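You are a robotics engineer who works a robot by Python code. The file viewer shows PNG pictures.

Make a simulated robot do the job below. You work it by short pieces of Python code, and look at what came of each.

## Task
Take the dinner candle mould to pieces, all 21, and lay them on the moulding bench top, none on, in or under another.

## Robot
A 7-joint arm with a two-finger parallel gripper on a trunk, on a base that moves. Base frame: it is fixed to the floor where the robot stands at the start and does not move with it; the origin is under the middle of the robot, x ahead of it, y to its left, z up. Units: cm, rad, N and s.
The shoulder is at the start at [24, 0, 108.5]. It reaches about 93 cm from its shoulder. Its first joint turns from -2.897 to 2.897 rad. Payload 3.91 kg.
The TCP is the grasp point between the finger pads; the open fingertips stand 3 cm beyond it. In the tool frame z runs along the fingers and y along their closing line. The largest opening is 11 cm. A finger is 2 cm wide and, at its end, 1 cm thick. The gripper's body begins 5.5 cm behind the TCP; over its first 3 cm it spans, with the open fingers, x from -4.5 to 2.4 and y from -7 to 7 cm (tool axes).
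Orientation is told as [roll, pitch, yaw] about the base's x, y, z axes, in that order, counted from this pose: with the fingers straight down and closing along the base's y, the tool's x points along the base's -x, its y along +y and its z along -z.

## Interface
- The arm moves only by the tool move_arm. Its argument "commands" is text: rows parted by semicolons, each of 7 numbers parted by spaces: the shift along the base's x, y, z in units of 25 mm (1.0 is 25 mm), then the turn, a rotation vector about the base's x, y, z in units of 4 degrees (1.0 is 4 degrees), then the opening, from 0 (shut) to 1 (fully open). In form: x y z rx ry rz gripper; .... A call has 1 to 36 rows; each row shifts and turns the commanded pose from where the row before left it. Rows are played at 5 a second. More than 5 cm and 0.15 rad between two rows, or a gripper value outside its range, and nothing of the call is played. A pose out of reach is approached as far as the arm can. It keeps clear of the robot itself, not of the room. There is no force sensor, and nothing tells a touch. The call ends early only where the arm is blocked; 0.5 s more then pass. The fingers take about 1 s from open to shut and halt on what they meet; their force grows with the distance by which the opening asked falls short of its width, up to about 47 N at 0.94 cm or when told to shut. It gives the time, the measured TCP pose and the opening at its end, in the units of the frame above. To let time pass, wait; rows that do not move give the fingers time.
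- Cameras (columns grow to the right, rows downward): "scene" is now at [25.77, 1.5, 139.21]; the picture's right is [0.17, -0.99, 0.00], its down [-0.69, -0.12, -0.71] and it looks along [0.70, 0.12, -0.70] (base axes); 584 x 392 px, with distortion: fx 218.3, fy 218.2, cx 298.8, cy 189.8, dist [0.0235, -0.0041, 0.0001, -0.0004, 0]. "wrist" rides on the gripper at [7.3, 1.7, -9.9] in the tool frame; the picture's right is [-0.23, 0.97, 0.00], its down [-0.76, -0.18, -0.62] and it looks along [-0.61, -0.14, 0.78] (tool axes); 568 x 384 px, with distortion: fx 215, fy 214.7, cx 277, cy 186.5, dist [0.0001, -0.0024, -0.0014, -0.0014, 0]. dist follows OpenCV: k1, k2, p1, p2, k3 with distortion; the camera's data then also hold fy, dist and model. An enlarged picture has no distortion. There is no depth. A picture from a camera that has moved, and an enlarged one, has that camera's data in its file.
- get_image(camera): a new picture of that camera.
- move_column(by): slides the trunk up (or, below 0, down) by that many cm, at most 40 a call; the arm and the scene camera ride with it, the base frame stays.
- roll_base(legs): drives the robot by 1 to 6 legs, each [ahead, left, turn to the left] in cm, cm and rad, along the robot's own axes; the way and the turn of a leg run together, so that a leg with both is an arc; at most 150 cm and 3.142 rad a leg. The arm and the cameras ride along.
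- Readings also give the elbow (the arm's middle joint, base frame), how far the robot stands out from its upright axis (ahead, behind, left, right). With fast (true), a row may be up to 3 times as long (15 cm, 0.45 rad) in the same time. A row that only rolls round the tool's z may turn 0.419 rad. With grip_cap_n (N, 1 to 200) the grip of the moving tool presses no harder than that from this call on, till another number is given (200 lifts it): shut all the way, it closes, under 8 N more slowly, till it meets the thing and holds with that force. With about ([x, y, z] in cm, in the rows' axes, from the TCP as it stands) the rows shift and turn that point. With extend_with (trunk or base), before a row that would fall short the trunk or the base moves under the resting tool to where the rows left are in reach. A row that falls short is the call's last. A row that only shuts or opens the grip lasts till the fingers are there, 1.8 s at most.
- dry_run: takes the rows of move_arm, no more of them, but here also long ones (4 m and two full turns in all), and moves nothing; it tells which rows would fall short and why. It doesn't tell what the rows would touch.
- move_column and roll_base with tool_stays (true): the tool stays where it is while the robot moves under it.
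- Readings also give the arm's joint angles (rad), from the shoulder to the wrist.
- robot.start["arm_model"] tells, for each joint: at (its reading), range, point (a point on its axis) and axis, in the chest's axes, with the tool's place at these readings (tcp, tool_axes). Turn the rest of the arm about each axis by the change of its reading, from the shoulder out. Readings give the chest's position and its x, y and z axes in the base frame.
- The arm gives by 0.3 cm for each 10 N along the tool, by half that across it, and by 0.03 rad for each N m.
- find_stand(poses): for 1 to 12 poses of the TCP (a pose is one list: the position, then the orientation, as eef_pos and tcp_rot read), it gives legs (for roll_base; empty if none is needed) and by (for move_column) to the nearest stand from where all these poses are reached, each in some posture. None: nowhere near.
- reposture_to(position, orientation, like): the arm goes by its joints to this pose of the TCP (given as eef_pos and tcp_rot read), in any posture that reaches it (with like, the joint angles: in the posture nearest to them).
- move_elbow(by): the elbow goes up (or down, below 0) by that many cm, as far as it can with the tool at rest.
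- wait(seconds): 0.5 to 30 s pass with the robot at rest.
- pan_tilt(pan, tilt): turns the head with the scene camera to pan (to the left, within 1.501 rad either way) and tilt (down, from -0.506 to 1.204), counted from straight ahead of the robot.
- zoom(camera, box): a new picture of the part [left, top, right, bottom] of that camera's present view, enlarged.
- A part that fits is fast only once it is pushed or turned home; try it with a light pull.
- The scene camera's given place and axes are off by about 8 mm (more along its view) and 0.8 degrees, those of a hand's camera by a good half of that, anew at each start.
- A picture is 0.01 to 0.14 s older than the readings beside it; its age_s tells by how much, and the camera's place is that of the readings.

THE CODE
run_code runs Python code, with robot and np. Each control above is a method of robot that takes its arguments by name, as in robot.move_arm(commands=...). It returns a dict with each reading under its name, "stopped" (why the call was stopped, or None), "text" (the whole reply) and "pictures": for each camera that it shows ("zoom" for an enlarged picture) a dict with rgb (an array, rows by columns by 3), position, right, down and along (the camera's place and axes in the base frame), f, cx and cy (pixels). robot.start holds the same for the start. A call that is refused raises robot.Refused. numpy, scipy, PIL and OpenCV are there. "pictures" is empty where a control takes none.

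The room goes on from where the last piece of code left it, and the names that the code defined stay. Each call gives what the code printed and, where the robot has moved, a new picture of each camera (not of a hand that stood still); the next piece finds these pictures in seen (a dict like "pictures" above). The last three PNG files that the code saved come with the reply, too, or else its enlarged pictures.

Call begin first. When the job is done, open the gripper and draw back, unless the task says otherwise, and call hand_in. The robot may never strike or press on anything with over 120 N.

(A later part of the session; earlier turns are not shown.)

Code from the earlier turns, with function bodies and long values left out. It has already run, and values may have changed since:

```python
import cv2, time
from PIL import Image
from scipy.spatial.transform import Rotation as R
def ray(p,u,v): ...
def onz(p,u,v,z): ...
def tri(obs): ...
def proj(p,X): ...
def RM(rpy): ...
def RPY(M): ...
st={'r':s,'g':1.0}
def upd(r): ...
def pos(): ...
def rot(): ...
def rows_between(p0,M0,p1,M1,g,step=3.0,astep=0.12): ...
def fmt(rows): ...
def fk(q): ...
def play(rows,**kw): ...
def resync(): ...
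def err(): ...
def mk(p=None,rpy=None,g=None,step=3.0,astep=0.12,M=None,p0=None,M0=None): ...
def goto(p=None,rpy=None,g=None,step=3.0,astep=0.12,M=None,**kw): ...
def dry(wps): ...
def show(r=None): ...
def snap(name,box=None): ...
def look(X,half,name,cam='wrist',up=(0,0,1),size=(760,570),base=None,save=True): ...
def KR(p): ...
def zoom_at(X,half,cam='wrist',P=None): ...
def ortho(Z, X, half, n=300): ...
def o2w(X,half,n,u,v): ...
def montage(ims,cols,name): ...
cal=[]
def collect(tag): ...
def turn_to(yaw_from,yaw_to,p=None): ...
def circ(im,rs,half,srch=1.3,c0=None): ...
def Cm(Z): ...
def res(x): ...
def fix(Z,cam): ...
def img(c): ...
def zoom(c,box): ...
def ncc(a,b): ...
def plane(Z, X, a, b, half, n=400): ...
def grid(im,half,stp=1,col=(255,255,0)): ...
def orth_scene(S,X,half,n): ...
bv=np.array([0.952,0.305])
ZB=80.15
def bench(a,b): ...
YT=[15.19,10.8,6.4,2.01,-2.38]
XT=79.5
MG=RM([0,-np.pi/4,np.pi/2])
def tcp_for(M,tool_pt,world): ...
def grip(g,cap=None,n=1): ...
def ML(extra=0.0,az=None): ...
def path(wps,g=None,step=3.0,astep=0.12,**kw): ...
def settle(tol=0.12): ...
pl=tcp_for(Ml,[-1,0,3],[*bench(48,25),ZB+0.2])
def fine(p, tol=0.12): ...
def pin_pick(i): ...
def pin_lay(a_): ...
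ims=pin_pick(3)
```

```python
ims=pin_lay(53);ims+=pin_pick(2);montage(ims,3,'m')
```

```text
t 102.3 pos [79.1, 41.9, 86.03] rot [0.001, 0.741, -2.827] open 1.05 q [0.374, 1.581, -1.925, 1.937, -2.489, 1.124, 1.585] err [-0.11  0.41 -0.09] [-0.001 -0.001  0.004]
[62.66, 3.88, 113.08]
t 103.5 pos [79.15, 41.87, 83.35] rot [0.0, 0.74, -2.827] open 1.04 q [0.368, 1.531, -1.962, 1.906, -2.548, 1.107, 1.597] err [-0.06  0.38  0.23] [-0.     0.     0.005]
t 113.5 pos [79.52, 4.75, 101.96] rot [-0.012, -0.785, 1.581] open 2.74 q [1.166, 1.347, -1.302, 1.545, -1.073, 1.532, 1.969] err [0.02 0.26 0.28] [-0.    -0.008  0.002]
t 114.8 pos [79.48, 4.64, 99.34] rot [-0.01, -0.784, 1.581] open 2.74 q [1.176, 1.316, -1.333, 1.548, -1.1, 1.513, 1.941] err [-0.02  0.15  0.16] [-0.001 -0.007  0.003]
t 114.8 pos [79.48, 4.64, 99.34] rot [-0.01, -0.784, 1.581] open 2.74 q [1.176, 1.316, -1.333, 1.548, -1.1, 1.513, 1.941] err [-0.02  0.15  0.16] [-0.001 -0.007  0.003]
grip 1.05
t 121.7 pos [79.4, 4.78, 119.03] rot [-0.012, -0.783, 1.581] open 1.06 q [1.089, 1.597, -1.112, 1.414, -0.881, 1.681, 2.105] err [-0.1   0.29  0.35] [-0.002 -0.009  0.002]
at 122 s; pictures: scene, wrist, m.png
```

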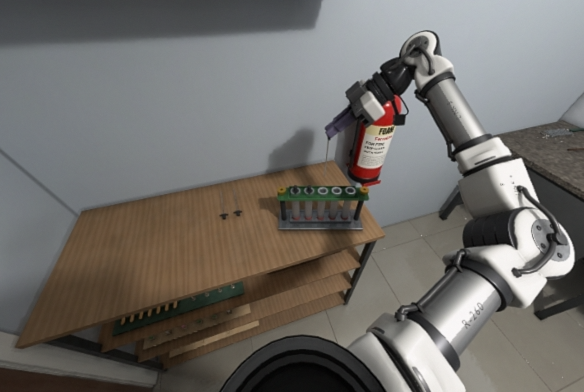

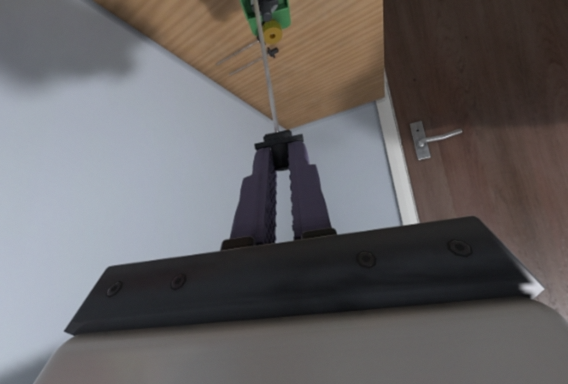

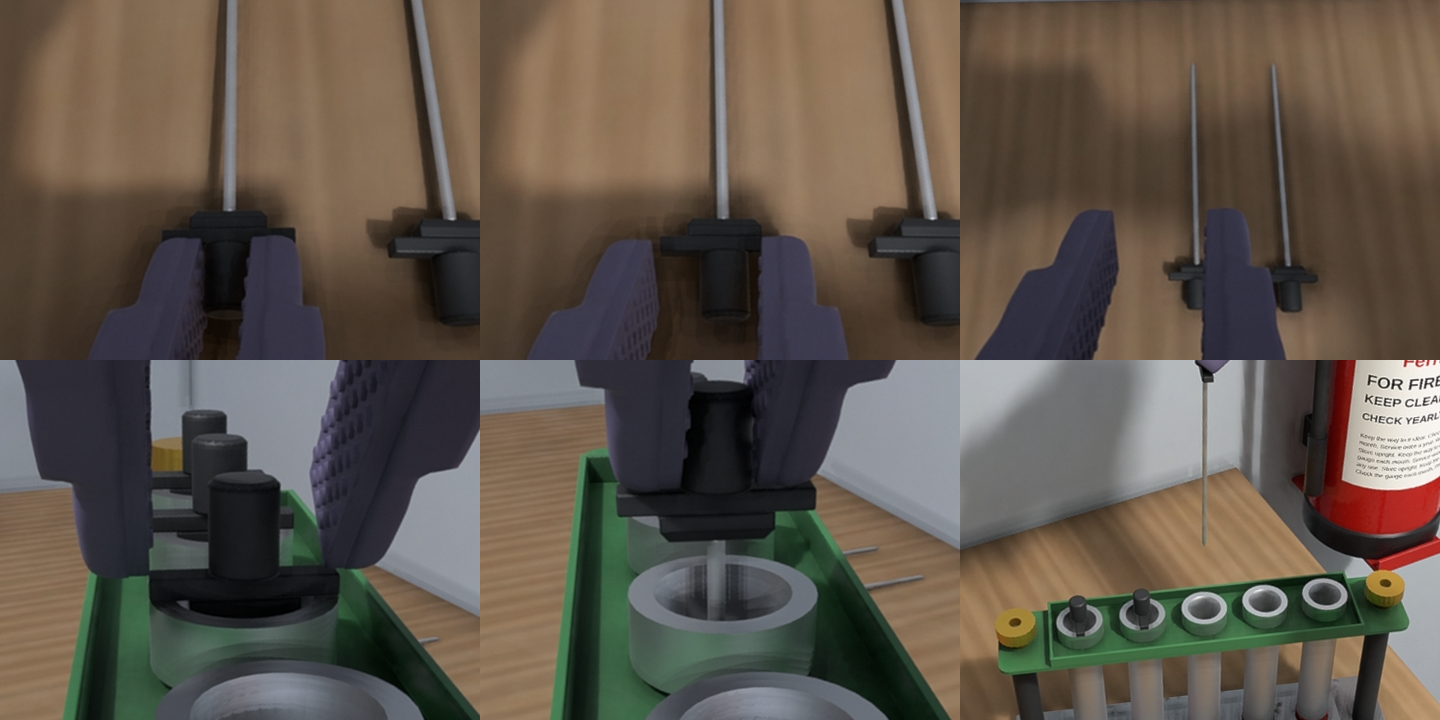

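```python
st['p']=st['p']+[-0.05,0.18,0.14]
ims=pin_lay(58);ims+=pin_pick(1);montage(ims,3,'m');print(st['r']['elbow'])
```

```text
t 128.5 pos [77.62, 46.54, 86.44] rot [0.002, 0.741, -2.824] open 1.05 q [0.255, 1.543, -1.906, 1.88, -2.491, 1.187, 1.614] err [-0.07  0.29  0.32] [-0.001 -0.001  0.006]
[63.75, 7.83, 112.91]
t 129.8 pos [77.53, 46.62, 83.23] rot [0.002, 0.741, -2.824] open 1.05 q [0.246, 1.489, -1.944, 1.847, -2.553, 1.168, 1.632] err [-0.16  0.37  0.11] [-0.001 -0.001  0.006]
t 139.9 pos [79.33, 9.02, 101.9] rot [-0.009, -0.784, 1.58] open 2.74 q [1.124, 1.304, -1.271, 1.625, -1.131, 1.506, 2.073] err [-0.17  0.13  0.22] [-0.001 -0.006  0.003]
t 141.2 pos [79.31, 8.93, 99.33] rot [-0.008, -0.784, 1.58] open 2.74 q [1.136, 1.272, -1.302, 1.623, -1.159, 1.491, 2.044] err [-0.19  0.04  0.15] [-0.001 -0.006  0.004]
t 141.9 pos [79.61, 8.97, 99.33] rot [-0.008, -0.784, 1.58] open 2.74 q [1.129, 1.272, -1.304, 1.613, -1.159, 1.489, 2.039] err [-0.02  0.12  0.26] [-0.001 -0.006  0.004]
grip 1.01
t 148.7 pos [79.43, 8.99, 119.04] rot [-0.008, -0.784, 1.58] open 1.04 q [1.031, 1.581, -1.065, 1.473, -0.916, 1.653, 2.213] err [-0.07  0.1   0.47] [-0.001 -0.006  0.004]
[48.94, -15.83, 116.27]
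at 149 s; pictures: scene, wrist, m.png
```

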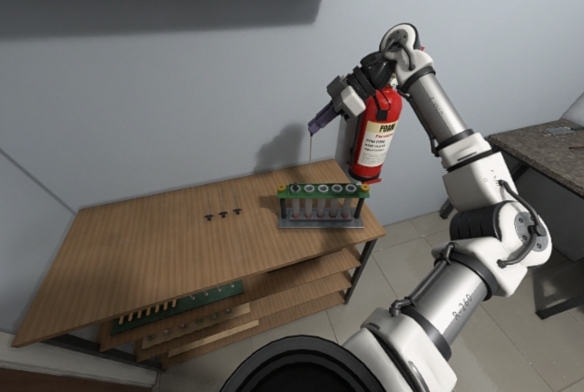

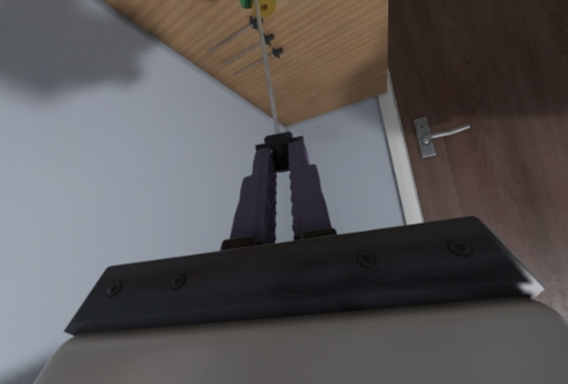

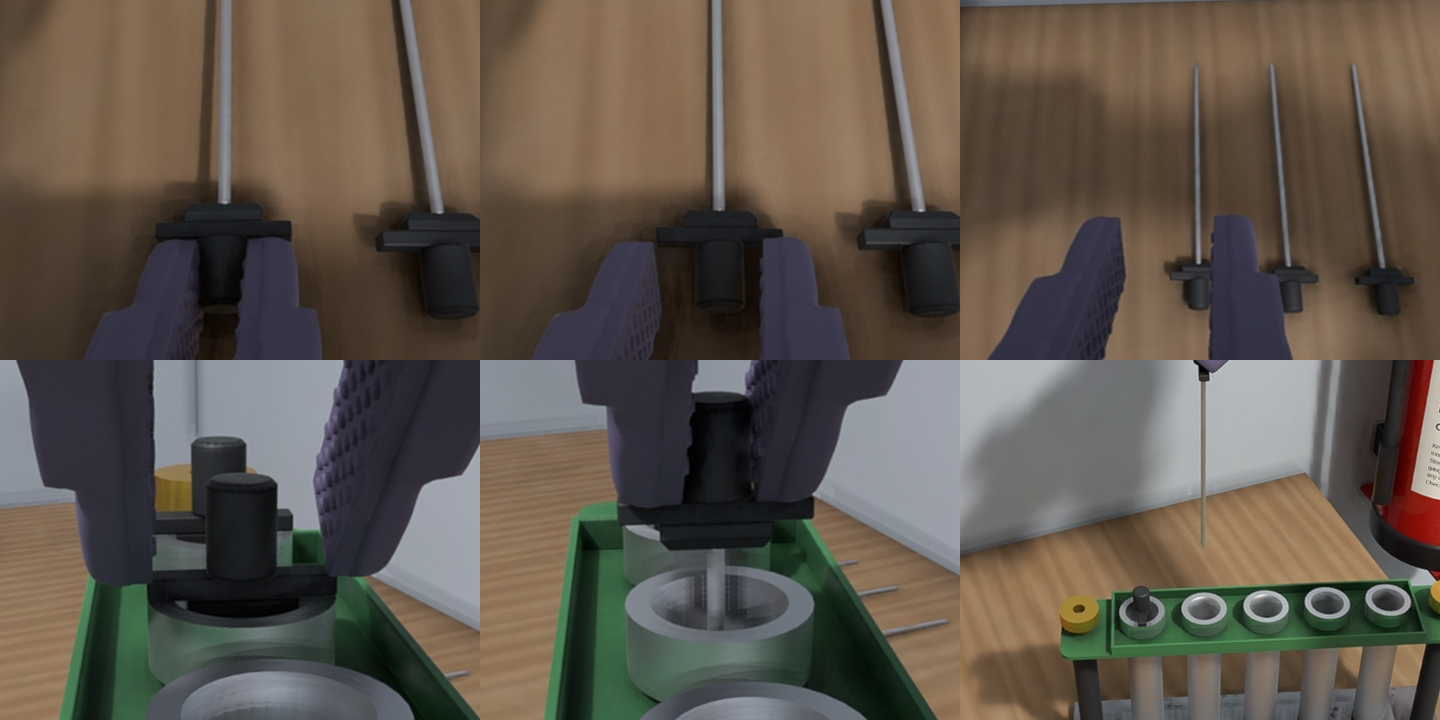

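```python
st['p']=st['p']+[-0.08,0.12,0.2]
ims=pin_lay(63);ims+=pin_pick(0);montage(ims,3,'m');print(st['r']['elbow'])
```

```text
t 155.3 pos [76.27, 51.45, 86.33] rot [-0.002, 0.742, -2.829] open 1.04 q [0.122, 1.55, -1.89, 1.806, -2.454, 1.225, 1.653] err [0.11 0.44 0.21] [ 0.002 -0.001  0.004]
[63.84, 12.75, 112.57]
t 156.5 pos [76.1, 51.21, 83.1] rot [0.0, 0.742, -2.829] open 1.04 q [0.113, 1.497, -1.93, 1.78, -2.515, 1.208, 1.676] err [-0.06  0.2  -0.02] [ 0.    -0.002  0.003]
t 166.7 pos [79.43, 13.64, 101.82] rot [-0.008, -0.783, 1.581] open 2.72 q [1.056, 1.267, -1.23, 1.679, -1.194, 1.487, 2.18] err [-0.07  0.36  0.14] [-0.002 -0.006  0.005]
t 167.9 pos [79.49, 13.53, 99.27] rot [-0.008, -0.783, 1.581] open 2.72 q [1.066, 1.236, -1.264, 1.677, -1.222, 1.47, 2.15] err [-0.01  0.25  0.09] [-0.002 -0.006  0.005]
t 168.5 pos [79.5, 13.2, 99.23] rot [-0.008, -0.783, 1.581] open 2.72 q [1.07, 1.234, -1.265, 1.676, -1.222, 1.471, 2.147] err [-0.01  0.1   0.12] [-0.002 -0.006  0.005]
grip 1.03
t 176.0 pos [79.49, 13.37, 118.93] rot [-0.009, -0.783, 1.581] open 1.03 q [0.955, 1.522, -1.014, 1.536, -1.004, 1.628, 2.318] err [-0.01  0.09  0.32] [-0.002 -0.006  0.004]
[51.39, -13.76, 114.9]
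at 176 s; pictures: scene, wrist, m.png
```

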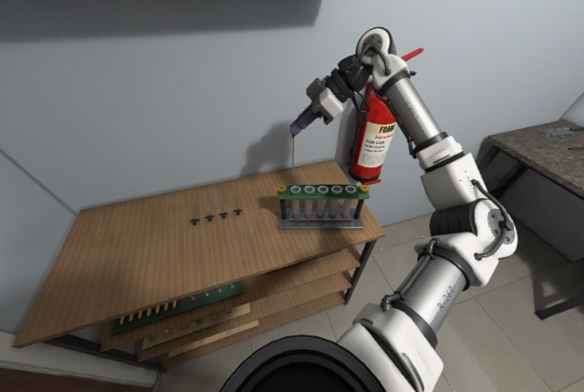

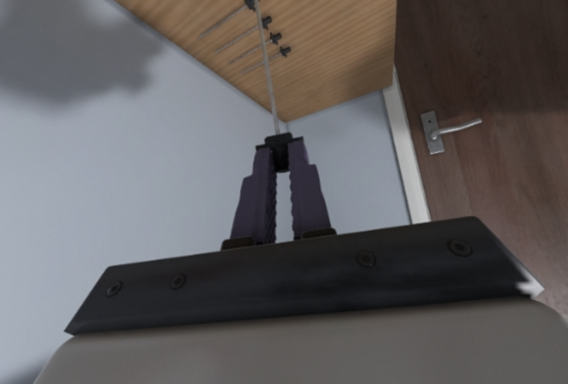

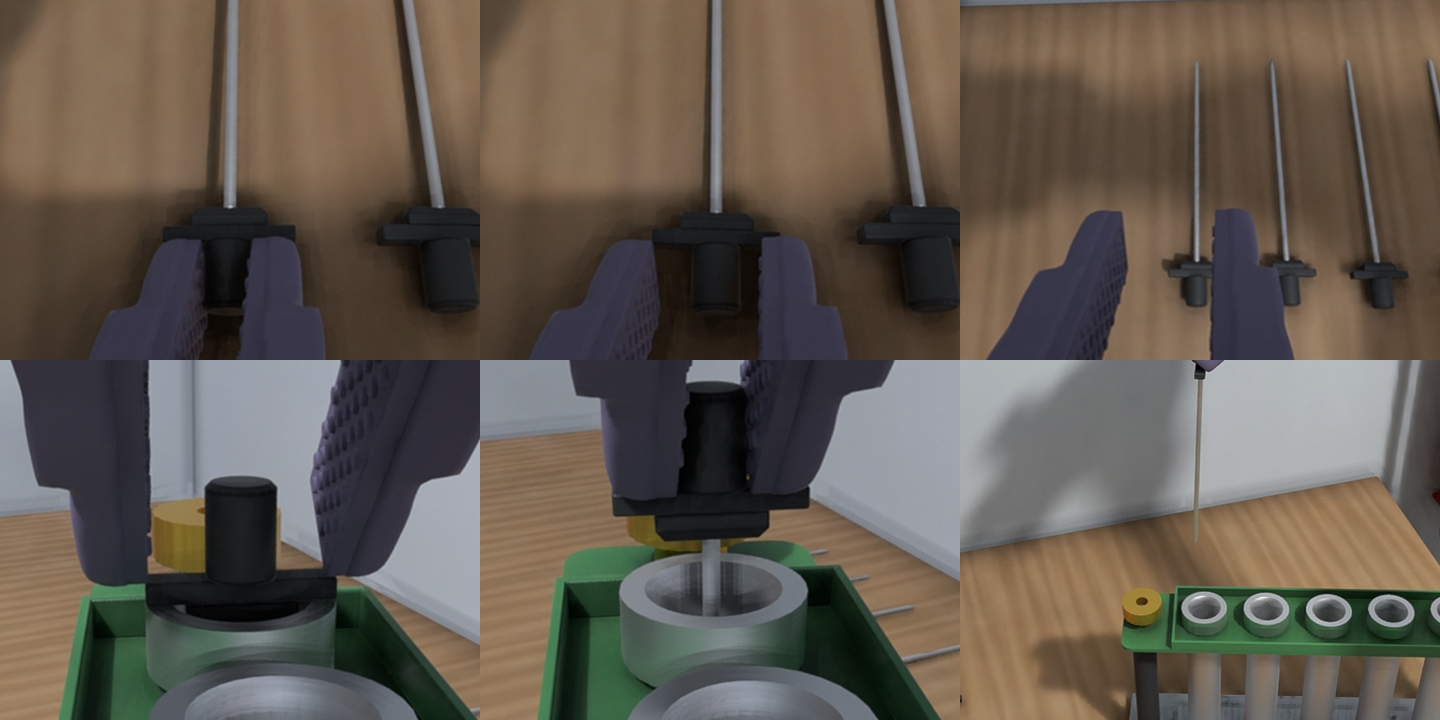

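```python
st['p']=st['p']+[0,0.15,0.1]
ims=pin_lay(68);montage(ims,3,'m0')
def calZ(t,k): return fix([c[2] for c in cal if c[0]==t and c[1]==k][0],'wrist')
row=[]
for zz in (95.0,95.4):
    row+=[grid(ortho(calZ(t,'t0'),[XT,YT[0],zz],3.2,320),3.2,0.5) for t in ('v0','y0','y1','y2')]
montage(row,4,'m')
Z=calZ('f0','t2')
Image.fromarray(grid(plane(Z,[XT-1.67,YT[2],95],[0,-1,0],[0,0,-1],2,600),2,0.5)).save('m2.png')
```

```text
t 182.5 pos [74.65, 55.87, 86.17] rot [-0.004, 0.741, -2.831] open 1.04 q [-0.012, 1.574, -1.911, 1.728, -2.41, 1.232, 1.71] err [0.01 0.1  0.05] [0.003 0.    0.003]
[64.07, 17.48, 113.35]
t 183.9 pos [74.73, 55.75, 83.29] rot [-0.005, 0.74, -2.831] open 1.04 q [-0.024, 1.527, -1.944, 1.695, -2.461, 1.211, 1.728] err [ 0.09 -0.02  0.17] [0.003 0.002 0.004]
at 187 s; pictures: scene, wrist, m0.png, m.png, m2.png
```

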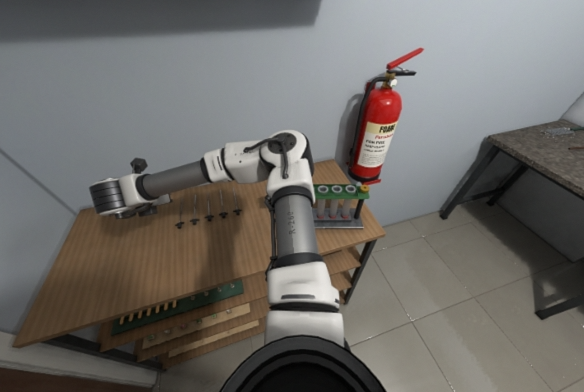

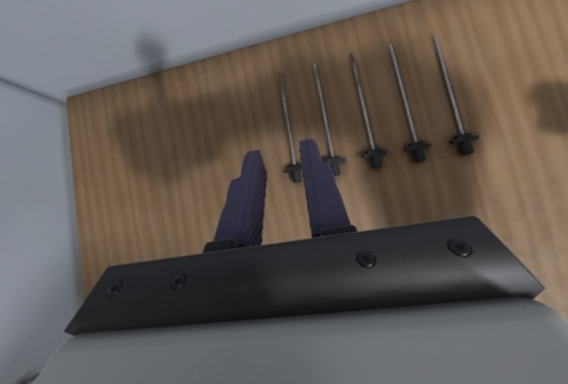

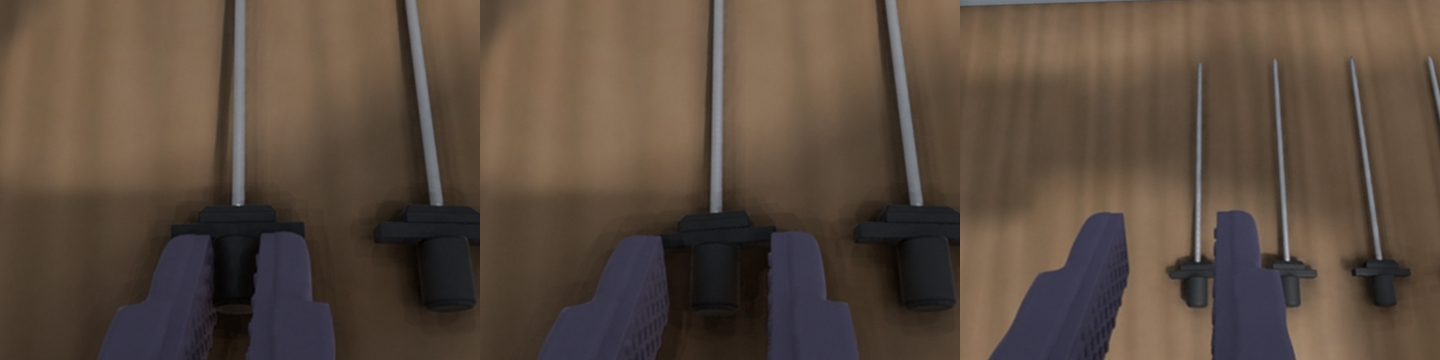

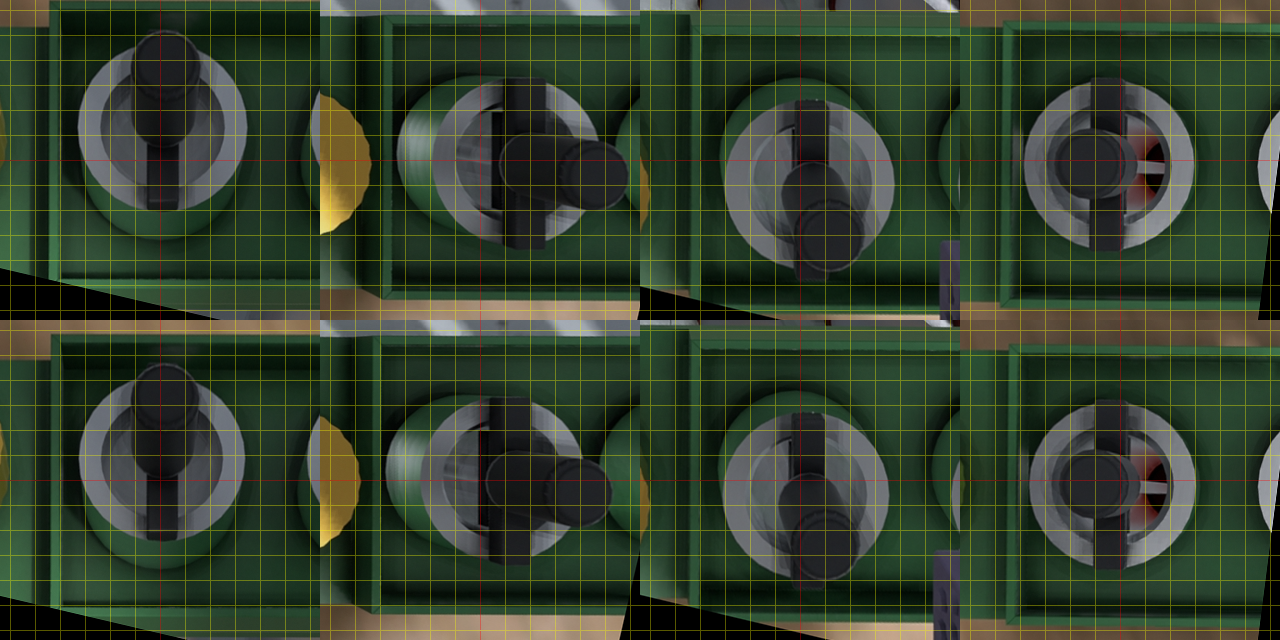

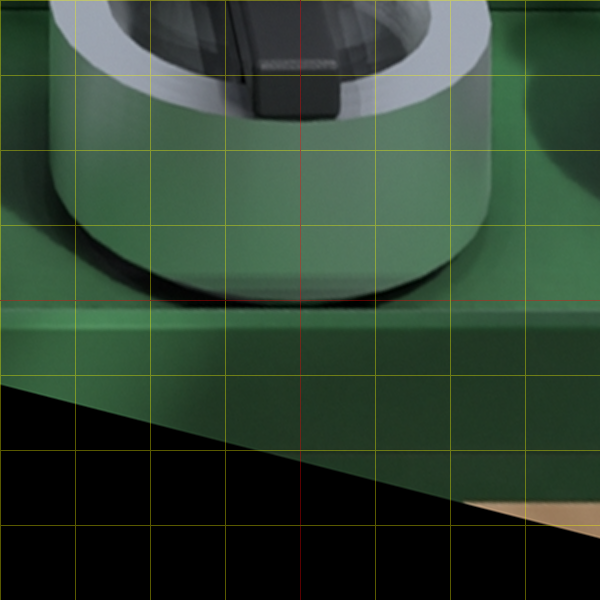

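```python
i=4
pg=tcp_for(MG,[1,0,3],[XT,YT[i],95.45])
path([([st['p'][0]-2,st['p'][1],112],None),([77,8,118],MG),(pg+[0,0,8],MG),(pg+[0,0,2.5],MG,1.5)],g=0.38);show()
st['p']=st['p']+0.5*(pos()-st['p'])
goto(pg+[0,0,0.4],step=0.7);show()
v=look([XT,YT[i],96],4,'a1')
Image.fromarray(grid(plane(v['Z'],[XT,YT[i],96],[1,0,0],[0,0,-1],3.5,700),3.5,0.5)).save('m.png')
look([XT,YT[i],96],6,'a2',cam='scene')
```

```text
t 194.0 pos [79.51, -3.72, 100.75] rot [-0.012, -0.786, 1.581] open 4.14 q [1.169, 1.265, -1.155, 1.358, -1.175, 1.749, 1.831] err [ 0.01  0.07 -0.03] [ 0.001 -0.008  0.002]
t 195.1 pos [79.42, -3.7, 98.86] rot [-0.012, -0.786, 1.581] open 4.14 q [1.178, 1.239, -1.178, 1.361, -1.196, 1.733, 1.808] err [-0.08  0.09  0.18] [ 0.001 -0.008  0.002]
at 195 s; pictures: scene, wrist, a1.png, m.png, a2.png
```

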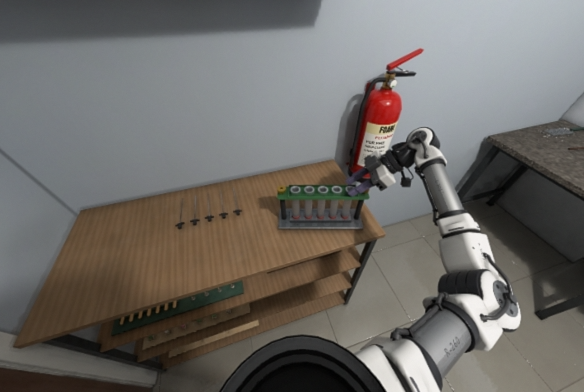

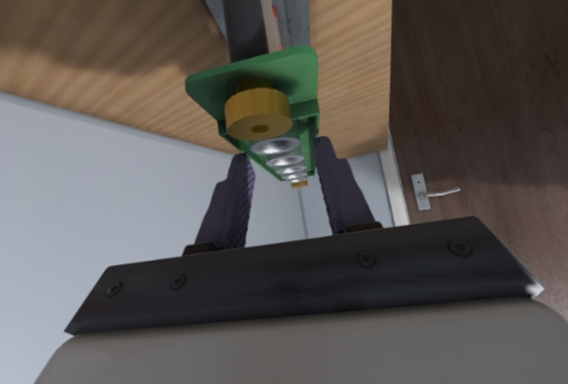

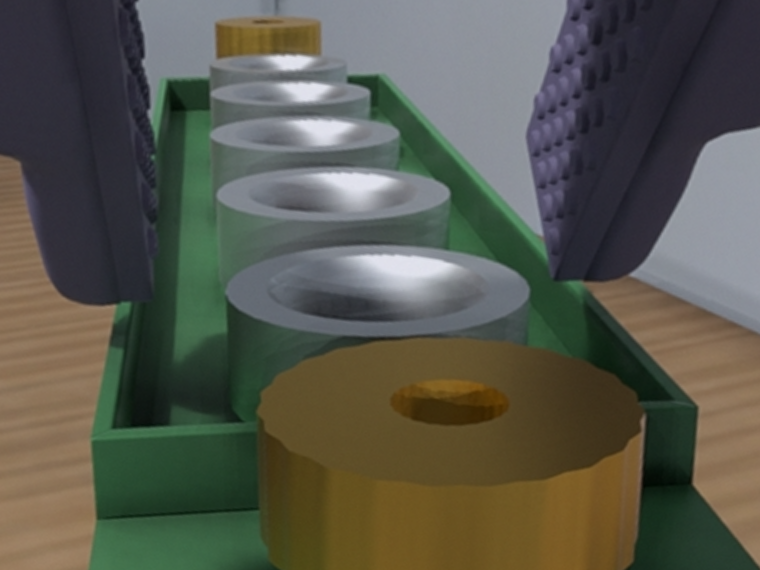

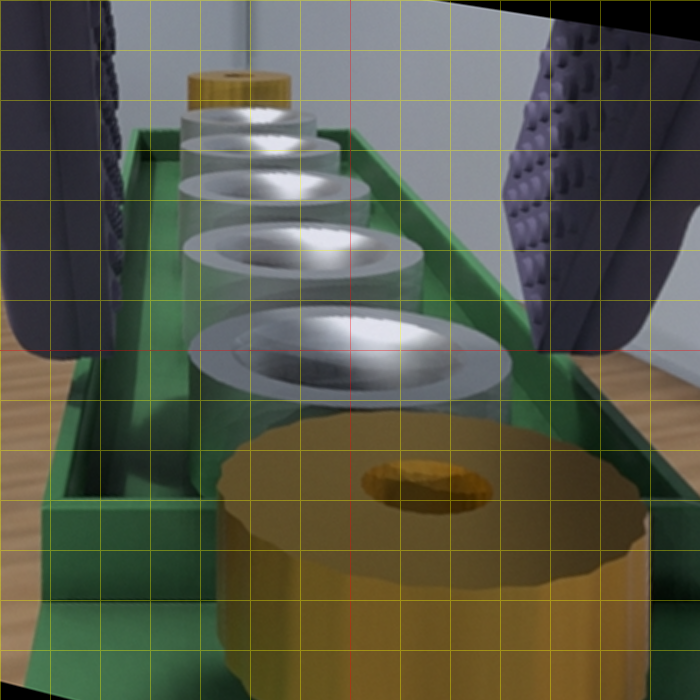

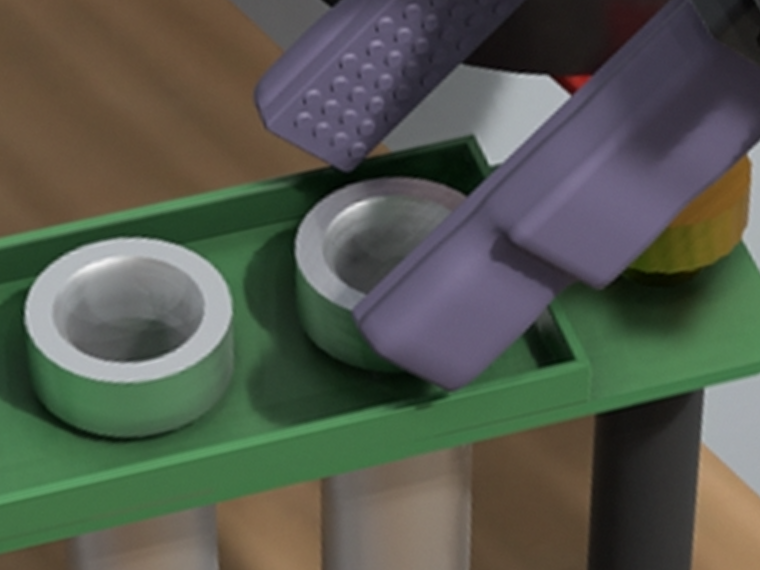

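```python
goto(st['p']+[0.2,0,-0.68],step=0.25);show()
def endview(i,z=96,half=3.5,n=480,gr=True):
    v=look([XT,YT[i],z],half*1.3,'e',save=False);im=plane(v['Z'],[XT,YT[i],z],[1,0,0],[0,0,-1],half,n)
    return grid(im,half,0.5) if gr else im
a=endview(4)
print(grip(0,200,2));show()
b=endview(4)
goto(st['p']+[0,0,1.0],step=0.25);show()
c=endview(4)
montage([a,b,c],3,'m');look([XT,YT[4]+2,89],12,'a2',cam='scene')
```

```text
t 196.0 pos [79.63, -3.72, 98.32] rot [-0.008, -0.788, 1.58] open 4.16 q [1.171, 1.236, -1.183, 1.347, -1.201, 1.73, 1.796] err [-0.07  0.07  0.32] [ 0.003 -0.006  0.004]
3.1
t 197.0 pos [79.64, -3.76, 98.31] rot [-0.007, -0.79, 1.582] open 3.1 q [1.169, 1.236, -1.183, 1.34, -1.199, 1.735, 1.792] err [-0.06  0.03  0.31] [ 0.005 -0.005  0.006]
t 198.1 pos [79.67, -3.62, 98.85] rot [0.001, -0.783, 1.567] open 3.1 q [1.169, 1.248, -1.18, 1.349, -1.194, 1.735, 1.817] err [-0.03  0.17 -0.15] [-0.002  0.001 -0.003]
at 198 s; pictures: scene, wrist, m.png, a2.png
```

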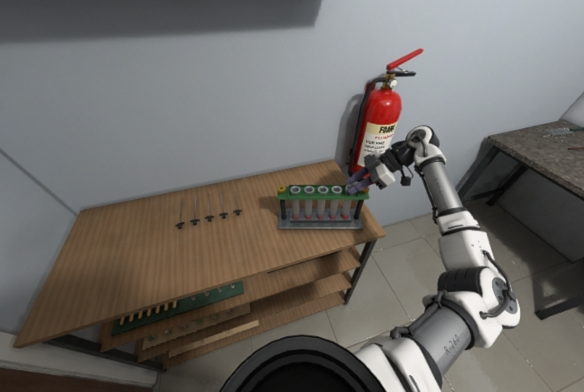

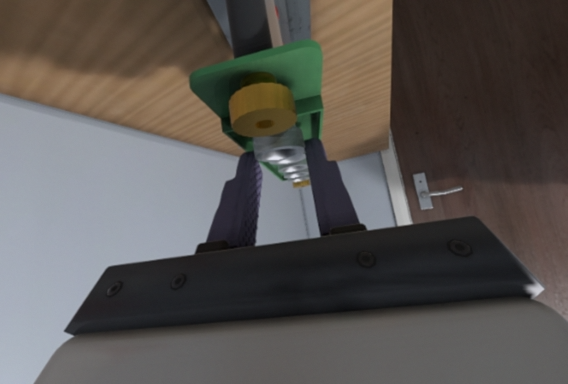

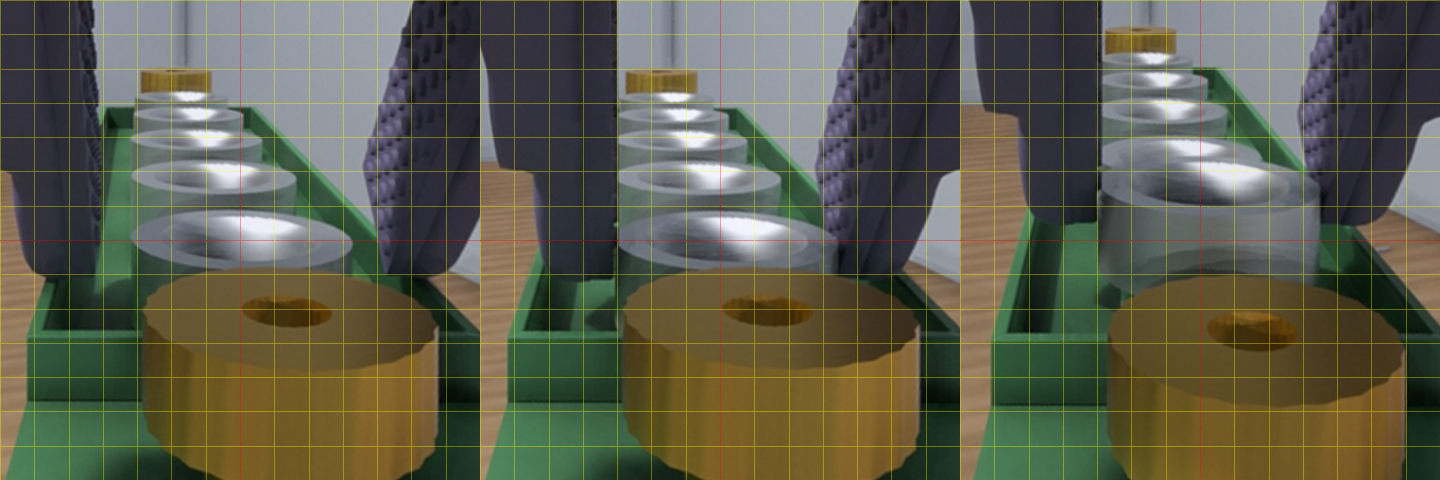

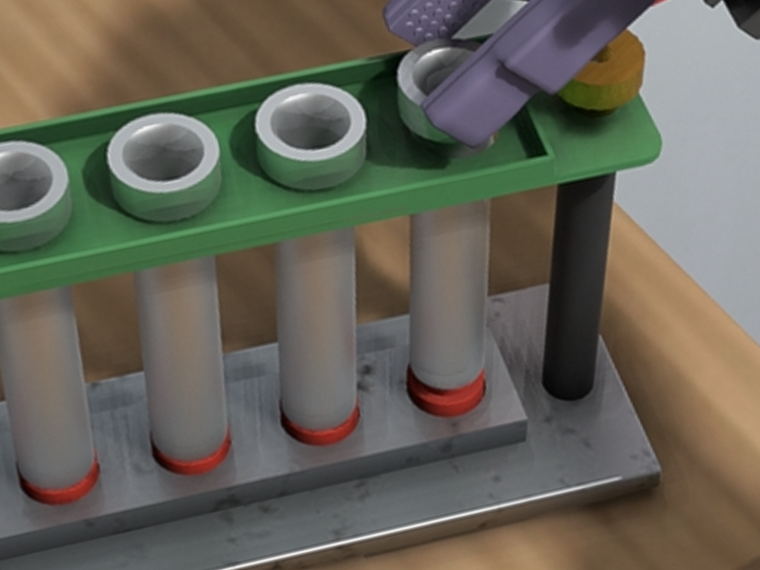

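```python
v=look([XT+1.3,YT[4]+1.5,83.5],5,'a2',cam='scene')
r=upd(robot.wait(seconds=1));show()
v=look([XT+1.3,YT[4]+1.5,83.5],5,'a3',cam='scene')
```

```text
t 199.1 pos [79.68, -3.62, 98.86] rot [0.001, -0.783, 1.567] open 3.1 q [1.169, 1.248, -1.18, 1.349, -1.194, 1.735, 1.817] err [-0.02  0.17 -0.14] [-0.002  0.001 -0.003]
at 199 s; pictures: scene, wrist, a2.png, a3.png
```

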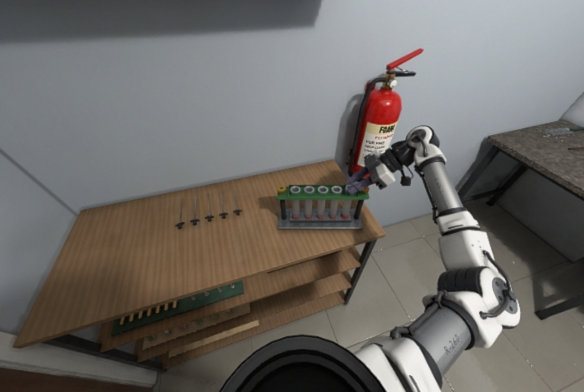

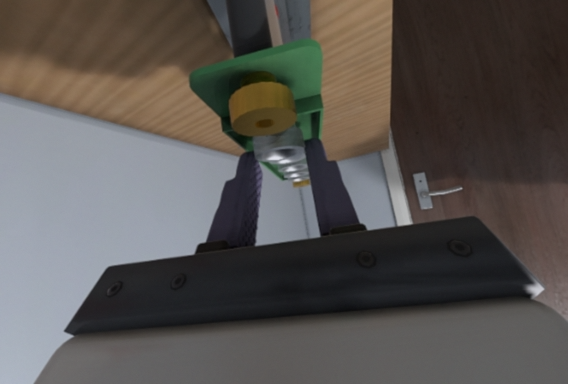

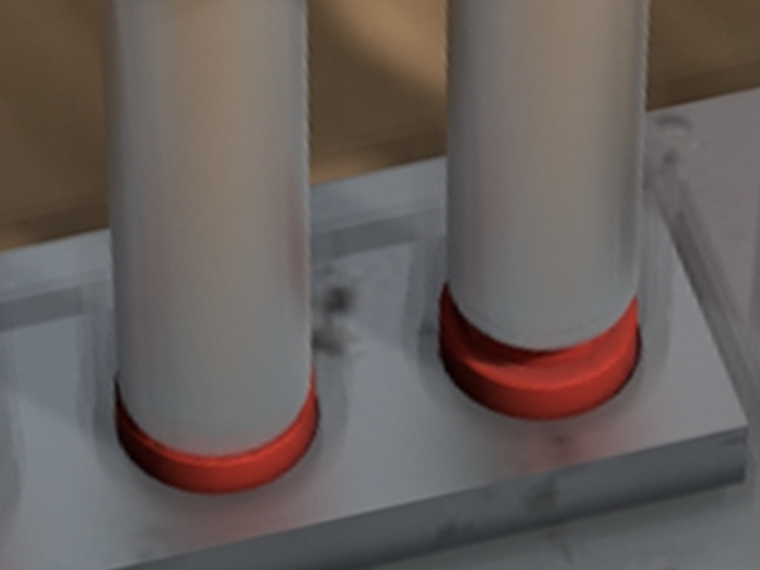

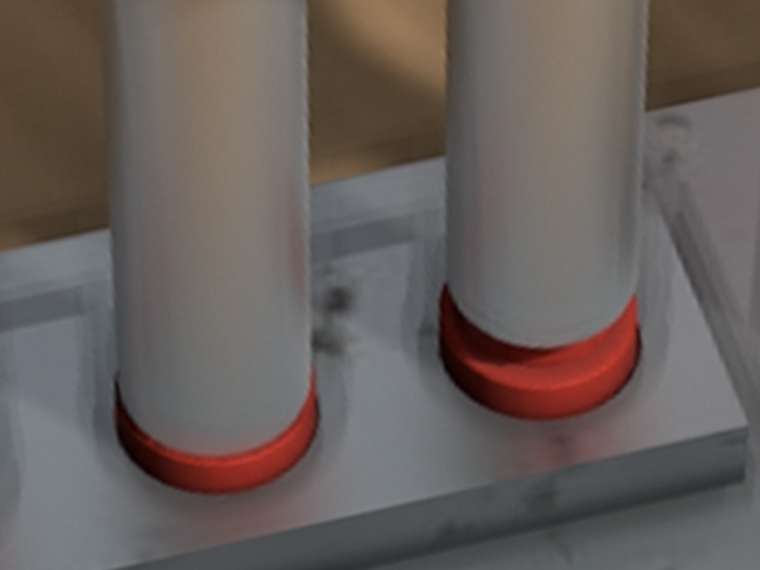

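```python
goto(st['p']+[-0.05,-0.05,2.5],step=0.4);show()
v=look([XT+1.3,YT[4]+1.5,84.5],5,'a2',cam='scene')
c=endview(4,z=98,n=700);Image.fromarray(c).save('m.png')
```

```text
t 200.9 pos [79.54, -3.84, 101.75] rot [-0.007, -0.786, 1.574] open 3.1 q [1.164, 1.286, -1.154, 1.349, -1.159, 1.752, 1.841] err [-0.11  0.    0.25] [ 0.001 -0.005 -0.002]
at 201 s; pictures: scene, wrist, a2.png, m.png
```

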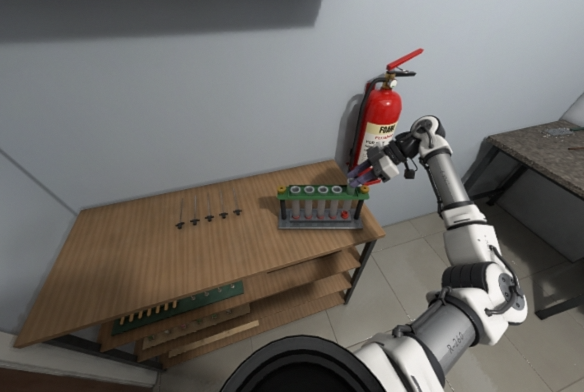

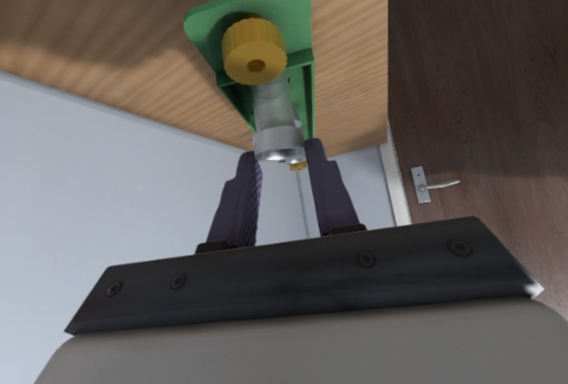

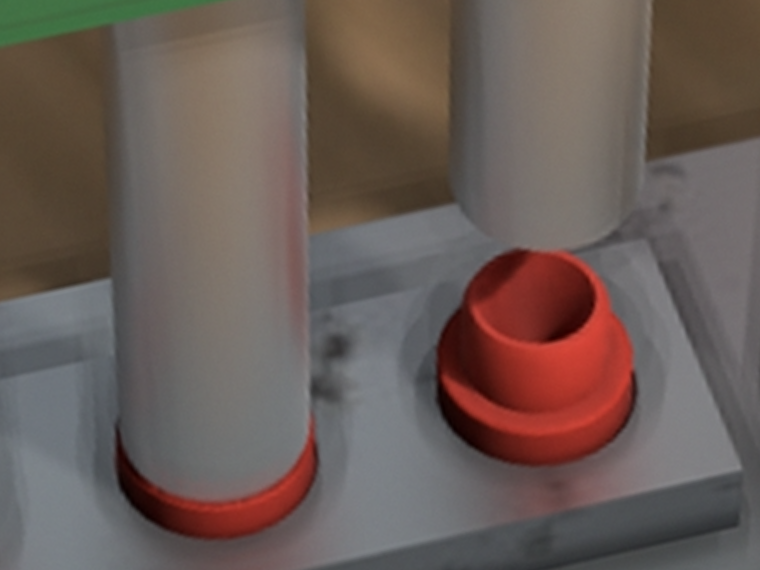

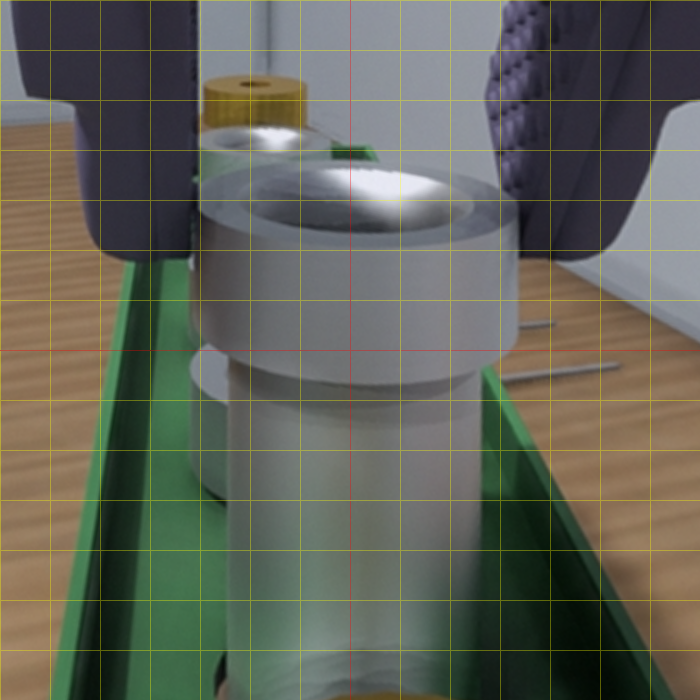

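```python
goto(st['p']+[0,0,7],step=0.7);show()
a=endview(4,z=102,half=7,n=500)
goto(st['p']+[0,0,7.5],step=0.7);show()
b=endview(4,z=109,half=7,n=500)
montage([a,b],2,'m')
v=look([XT+1.3,YT[4],103],14,'a2',cam='scene')
```

```text
t 203.3 pos [79.71, -3.67, 108.8] rot [-0.009, -0.786, 1.576] open 3.1 q [1.14, 1.391, -1.093, 1.325, -1.077, 1.798, 1.913] err [0.06 0.17 0.3 ] [ 0.001 -0.006 -0.001]
t 205.9 pos [79.43, -3.65, 116.3] rot [-0.009, -0.786, 1.576] open 3.1 q [1.121, 1.525, -1.075, 1.26, -0.965, 1.827, 1.948] err [-0.22  0.19  0.3 ] [ 0.001 -0.006 -0.001]
at 206 s; pictures: scene, wrist, m.png, a2.png
```

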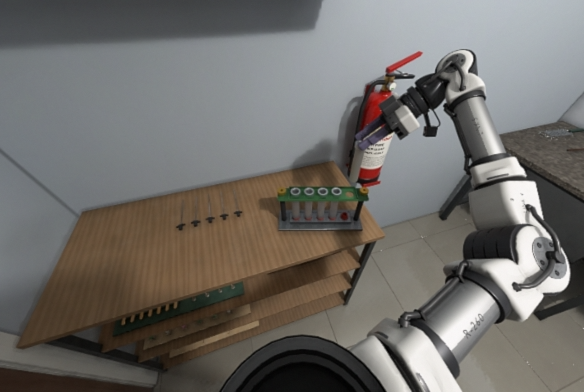

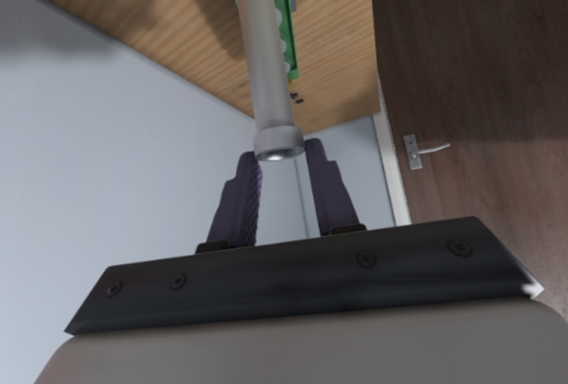

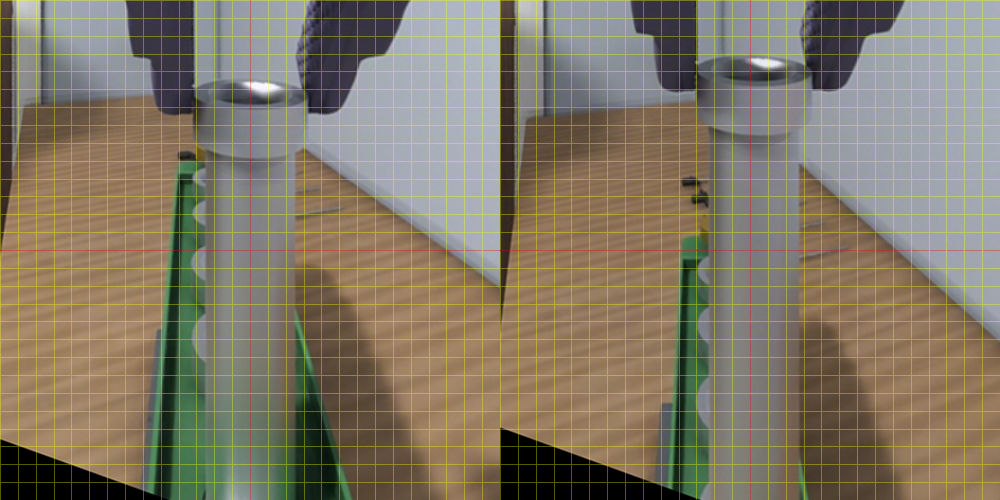

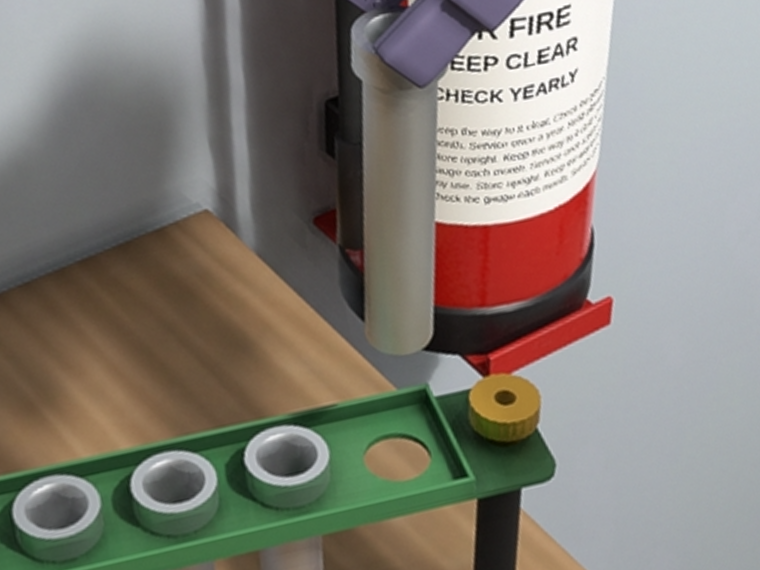

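```python
tA=np.array([1,0,3.]);tD=np.array([1,0,1.])/np.sqrt(2)
def slerp(M0,M1,t): return R.from_rotvec(R.from_matrix(M1@M0.T).as_rotvec()*t).as_matrix()@M0
def turn_wps(a_,b_,L,clear,Ml,ts):
    out=[]
    for t in ts:
        M=slerp(MG,Ml,t);d=M@tD
        zA=ZB+clear+1.7+max(0,-d[2])*L
        out.append((tcp_for(M,tA,[*bench(a_,b_),zA]),M))
    return out
Mt=ML(0.025)
for t in np.linspace(0,1,6):
    M=slerp(MG,Mt,t);print(round(t,1),(M@tD).round(2),M[:,2].round(2))
wps=[([76,10,118],MG),([*(bench(66,8)-[0,1.4]),116],MG)]+turn_wps(66,8,13,2.5,Mt,np.linspace(0,1,11))
print(dry(wps))
```

```text
0.0 [-0.  0. -1.] [ 0.    0.71 -0.71]
0.2 [ 0.3  -0.16 -0.94] [ 0.04  0.55 -0.83]
0.4 [ 0.6  -0.21 -0.77] [ 0.15  0.4  -0.91]
0.6 [ 0.84 -0.13 -0.53] [ 0.31  0.27 -0.91]
0.8 [ 0.96  0.05 -0.26] [ 0.49  0.21 -0.85]
1.0 [ 0.95  0.31 -0.02] [ 0.66  0.21 -0.72]
every row is in reach
at 206 s; pictures: scene, wrist
```

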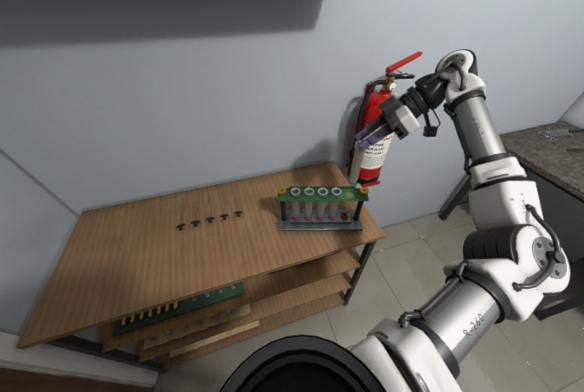

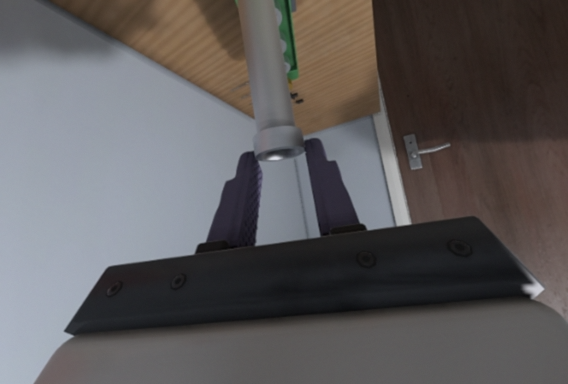

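```python
def held(): return cv2.resize(zoom('wrist',[190,0,370,200])['rgb'],(360,400))
h=[held()]
path(wps[:3],step=2.0);show();print(st['r']['elbow']);h.append(held())
path(wps[3:7],step=1.0,astep=0.06);show();print(st['r']['elbow']);h.append(held())
montage(h,3,'m')
```

```text
t 214.5 pos [60.35, 47.72, 100.31] rot [0.0, -0.787, 1.58] open 3.1 q [0.473, 2.162, -1.906, 2.234, -1.14, 0.192, 3.03] err [0.06 0.06 0.13] [0.002 0.    0.009]
[56.52, 2.89, 133.93]
t 218.1 pos [59.09, 48.45, 97.36] rot [-0.401, -0.181, 2.374] open 3.1 q [0.316, 1.969, -1.745, 2.21, -1.66, 0.864, 2.789] err [-0.05 -0.12  0.07] [ 0.    -0.007  0.003]
[61.0, 6.92, 127.94]
at 218 s; pictures: scene, wrist, m.png
```

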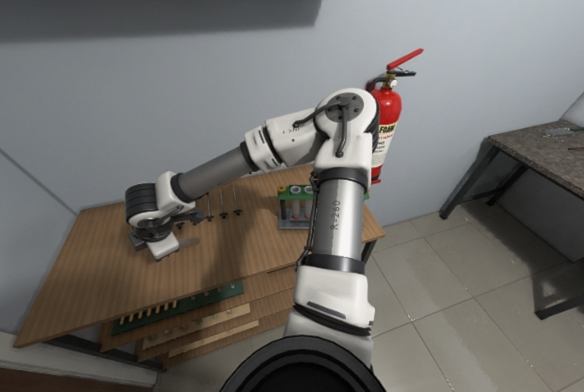

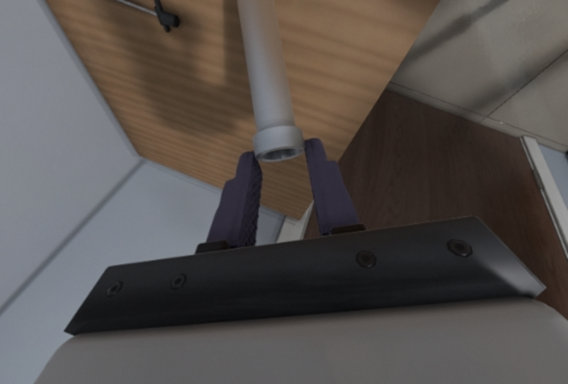

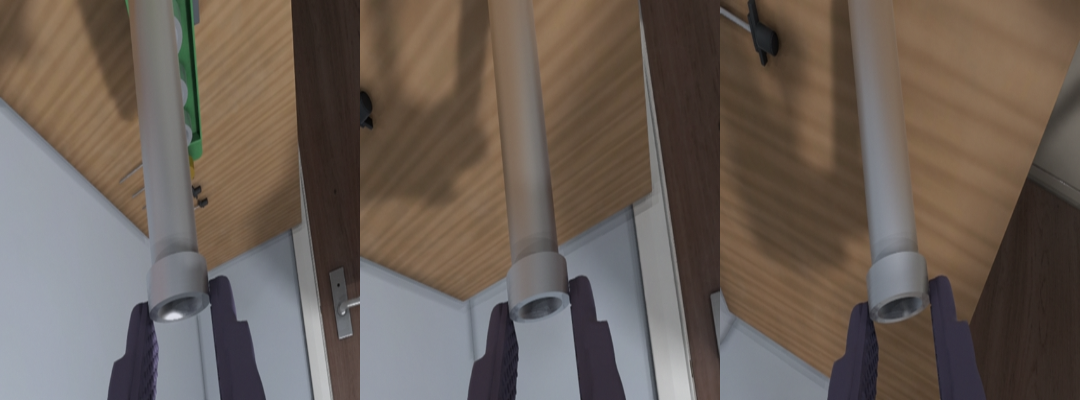

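```python
path(wps[7:],step=1.0,astep=0.06);show();print(st['r']['elbow']);h.append(held())
r=upd(robot.wait(seconds=1));h.append(held())
montage(h[2:],3,'m')
```

```text
t 223.3 pos [57.64, 48.32, 86.36] rot [-0.003, 0.766, -2.83] open 3.1 q [-0.15, 1.855, -2.182, 2.265, -2.41, 1.398, 2.351] err [0.01 0.1  0.2 ] [ 0.004 -0.005  0.004]
[62.34, 21.69, 123.25]
at 224 s; pictures: scene, wrist, m.png
```

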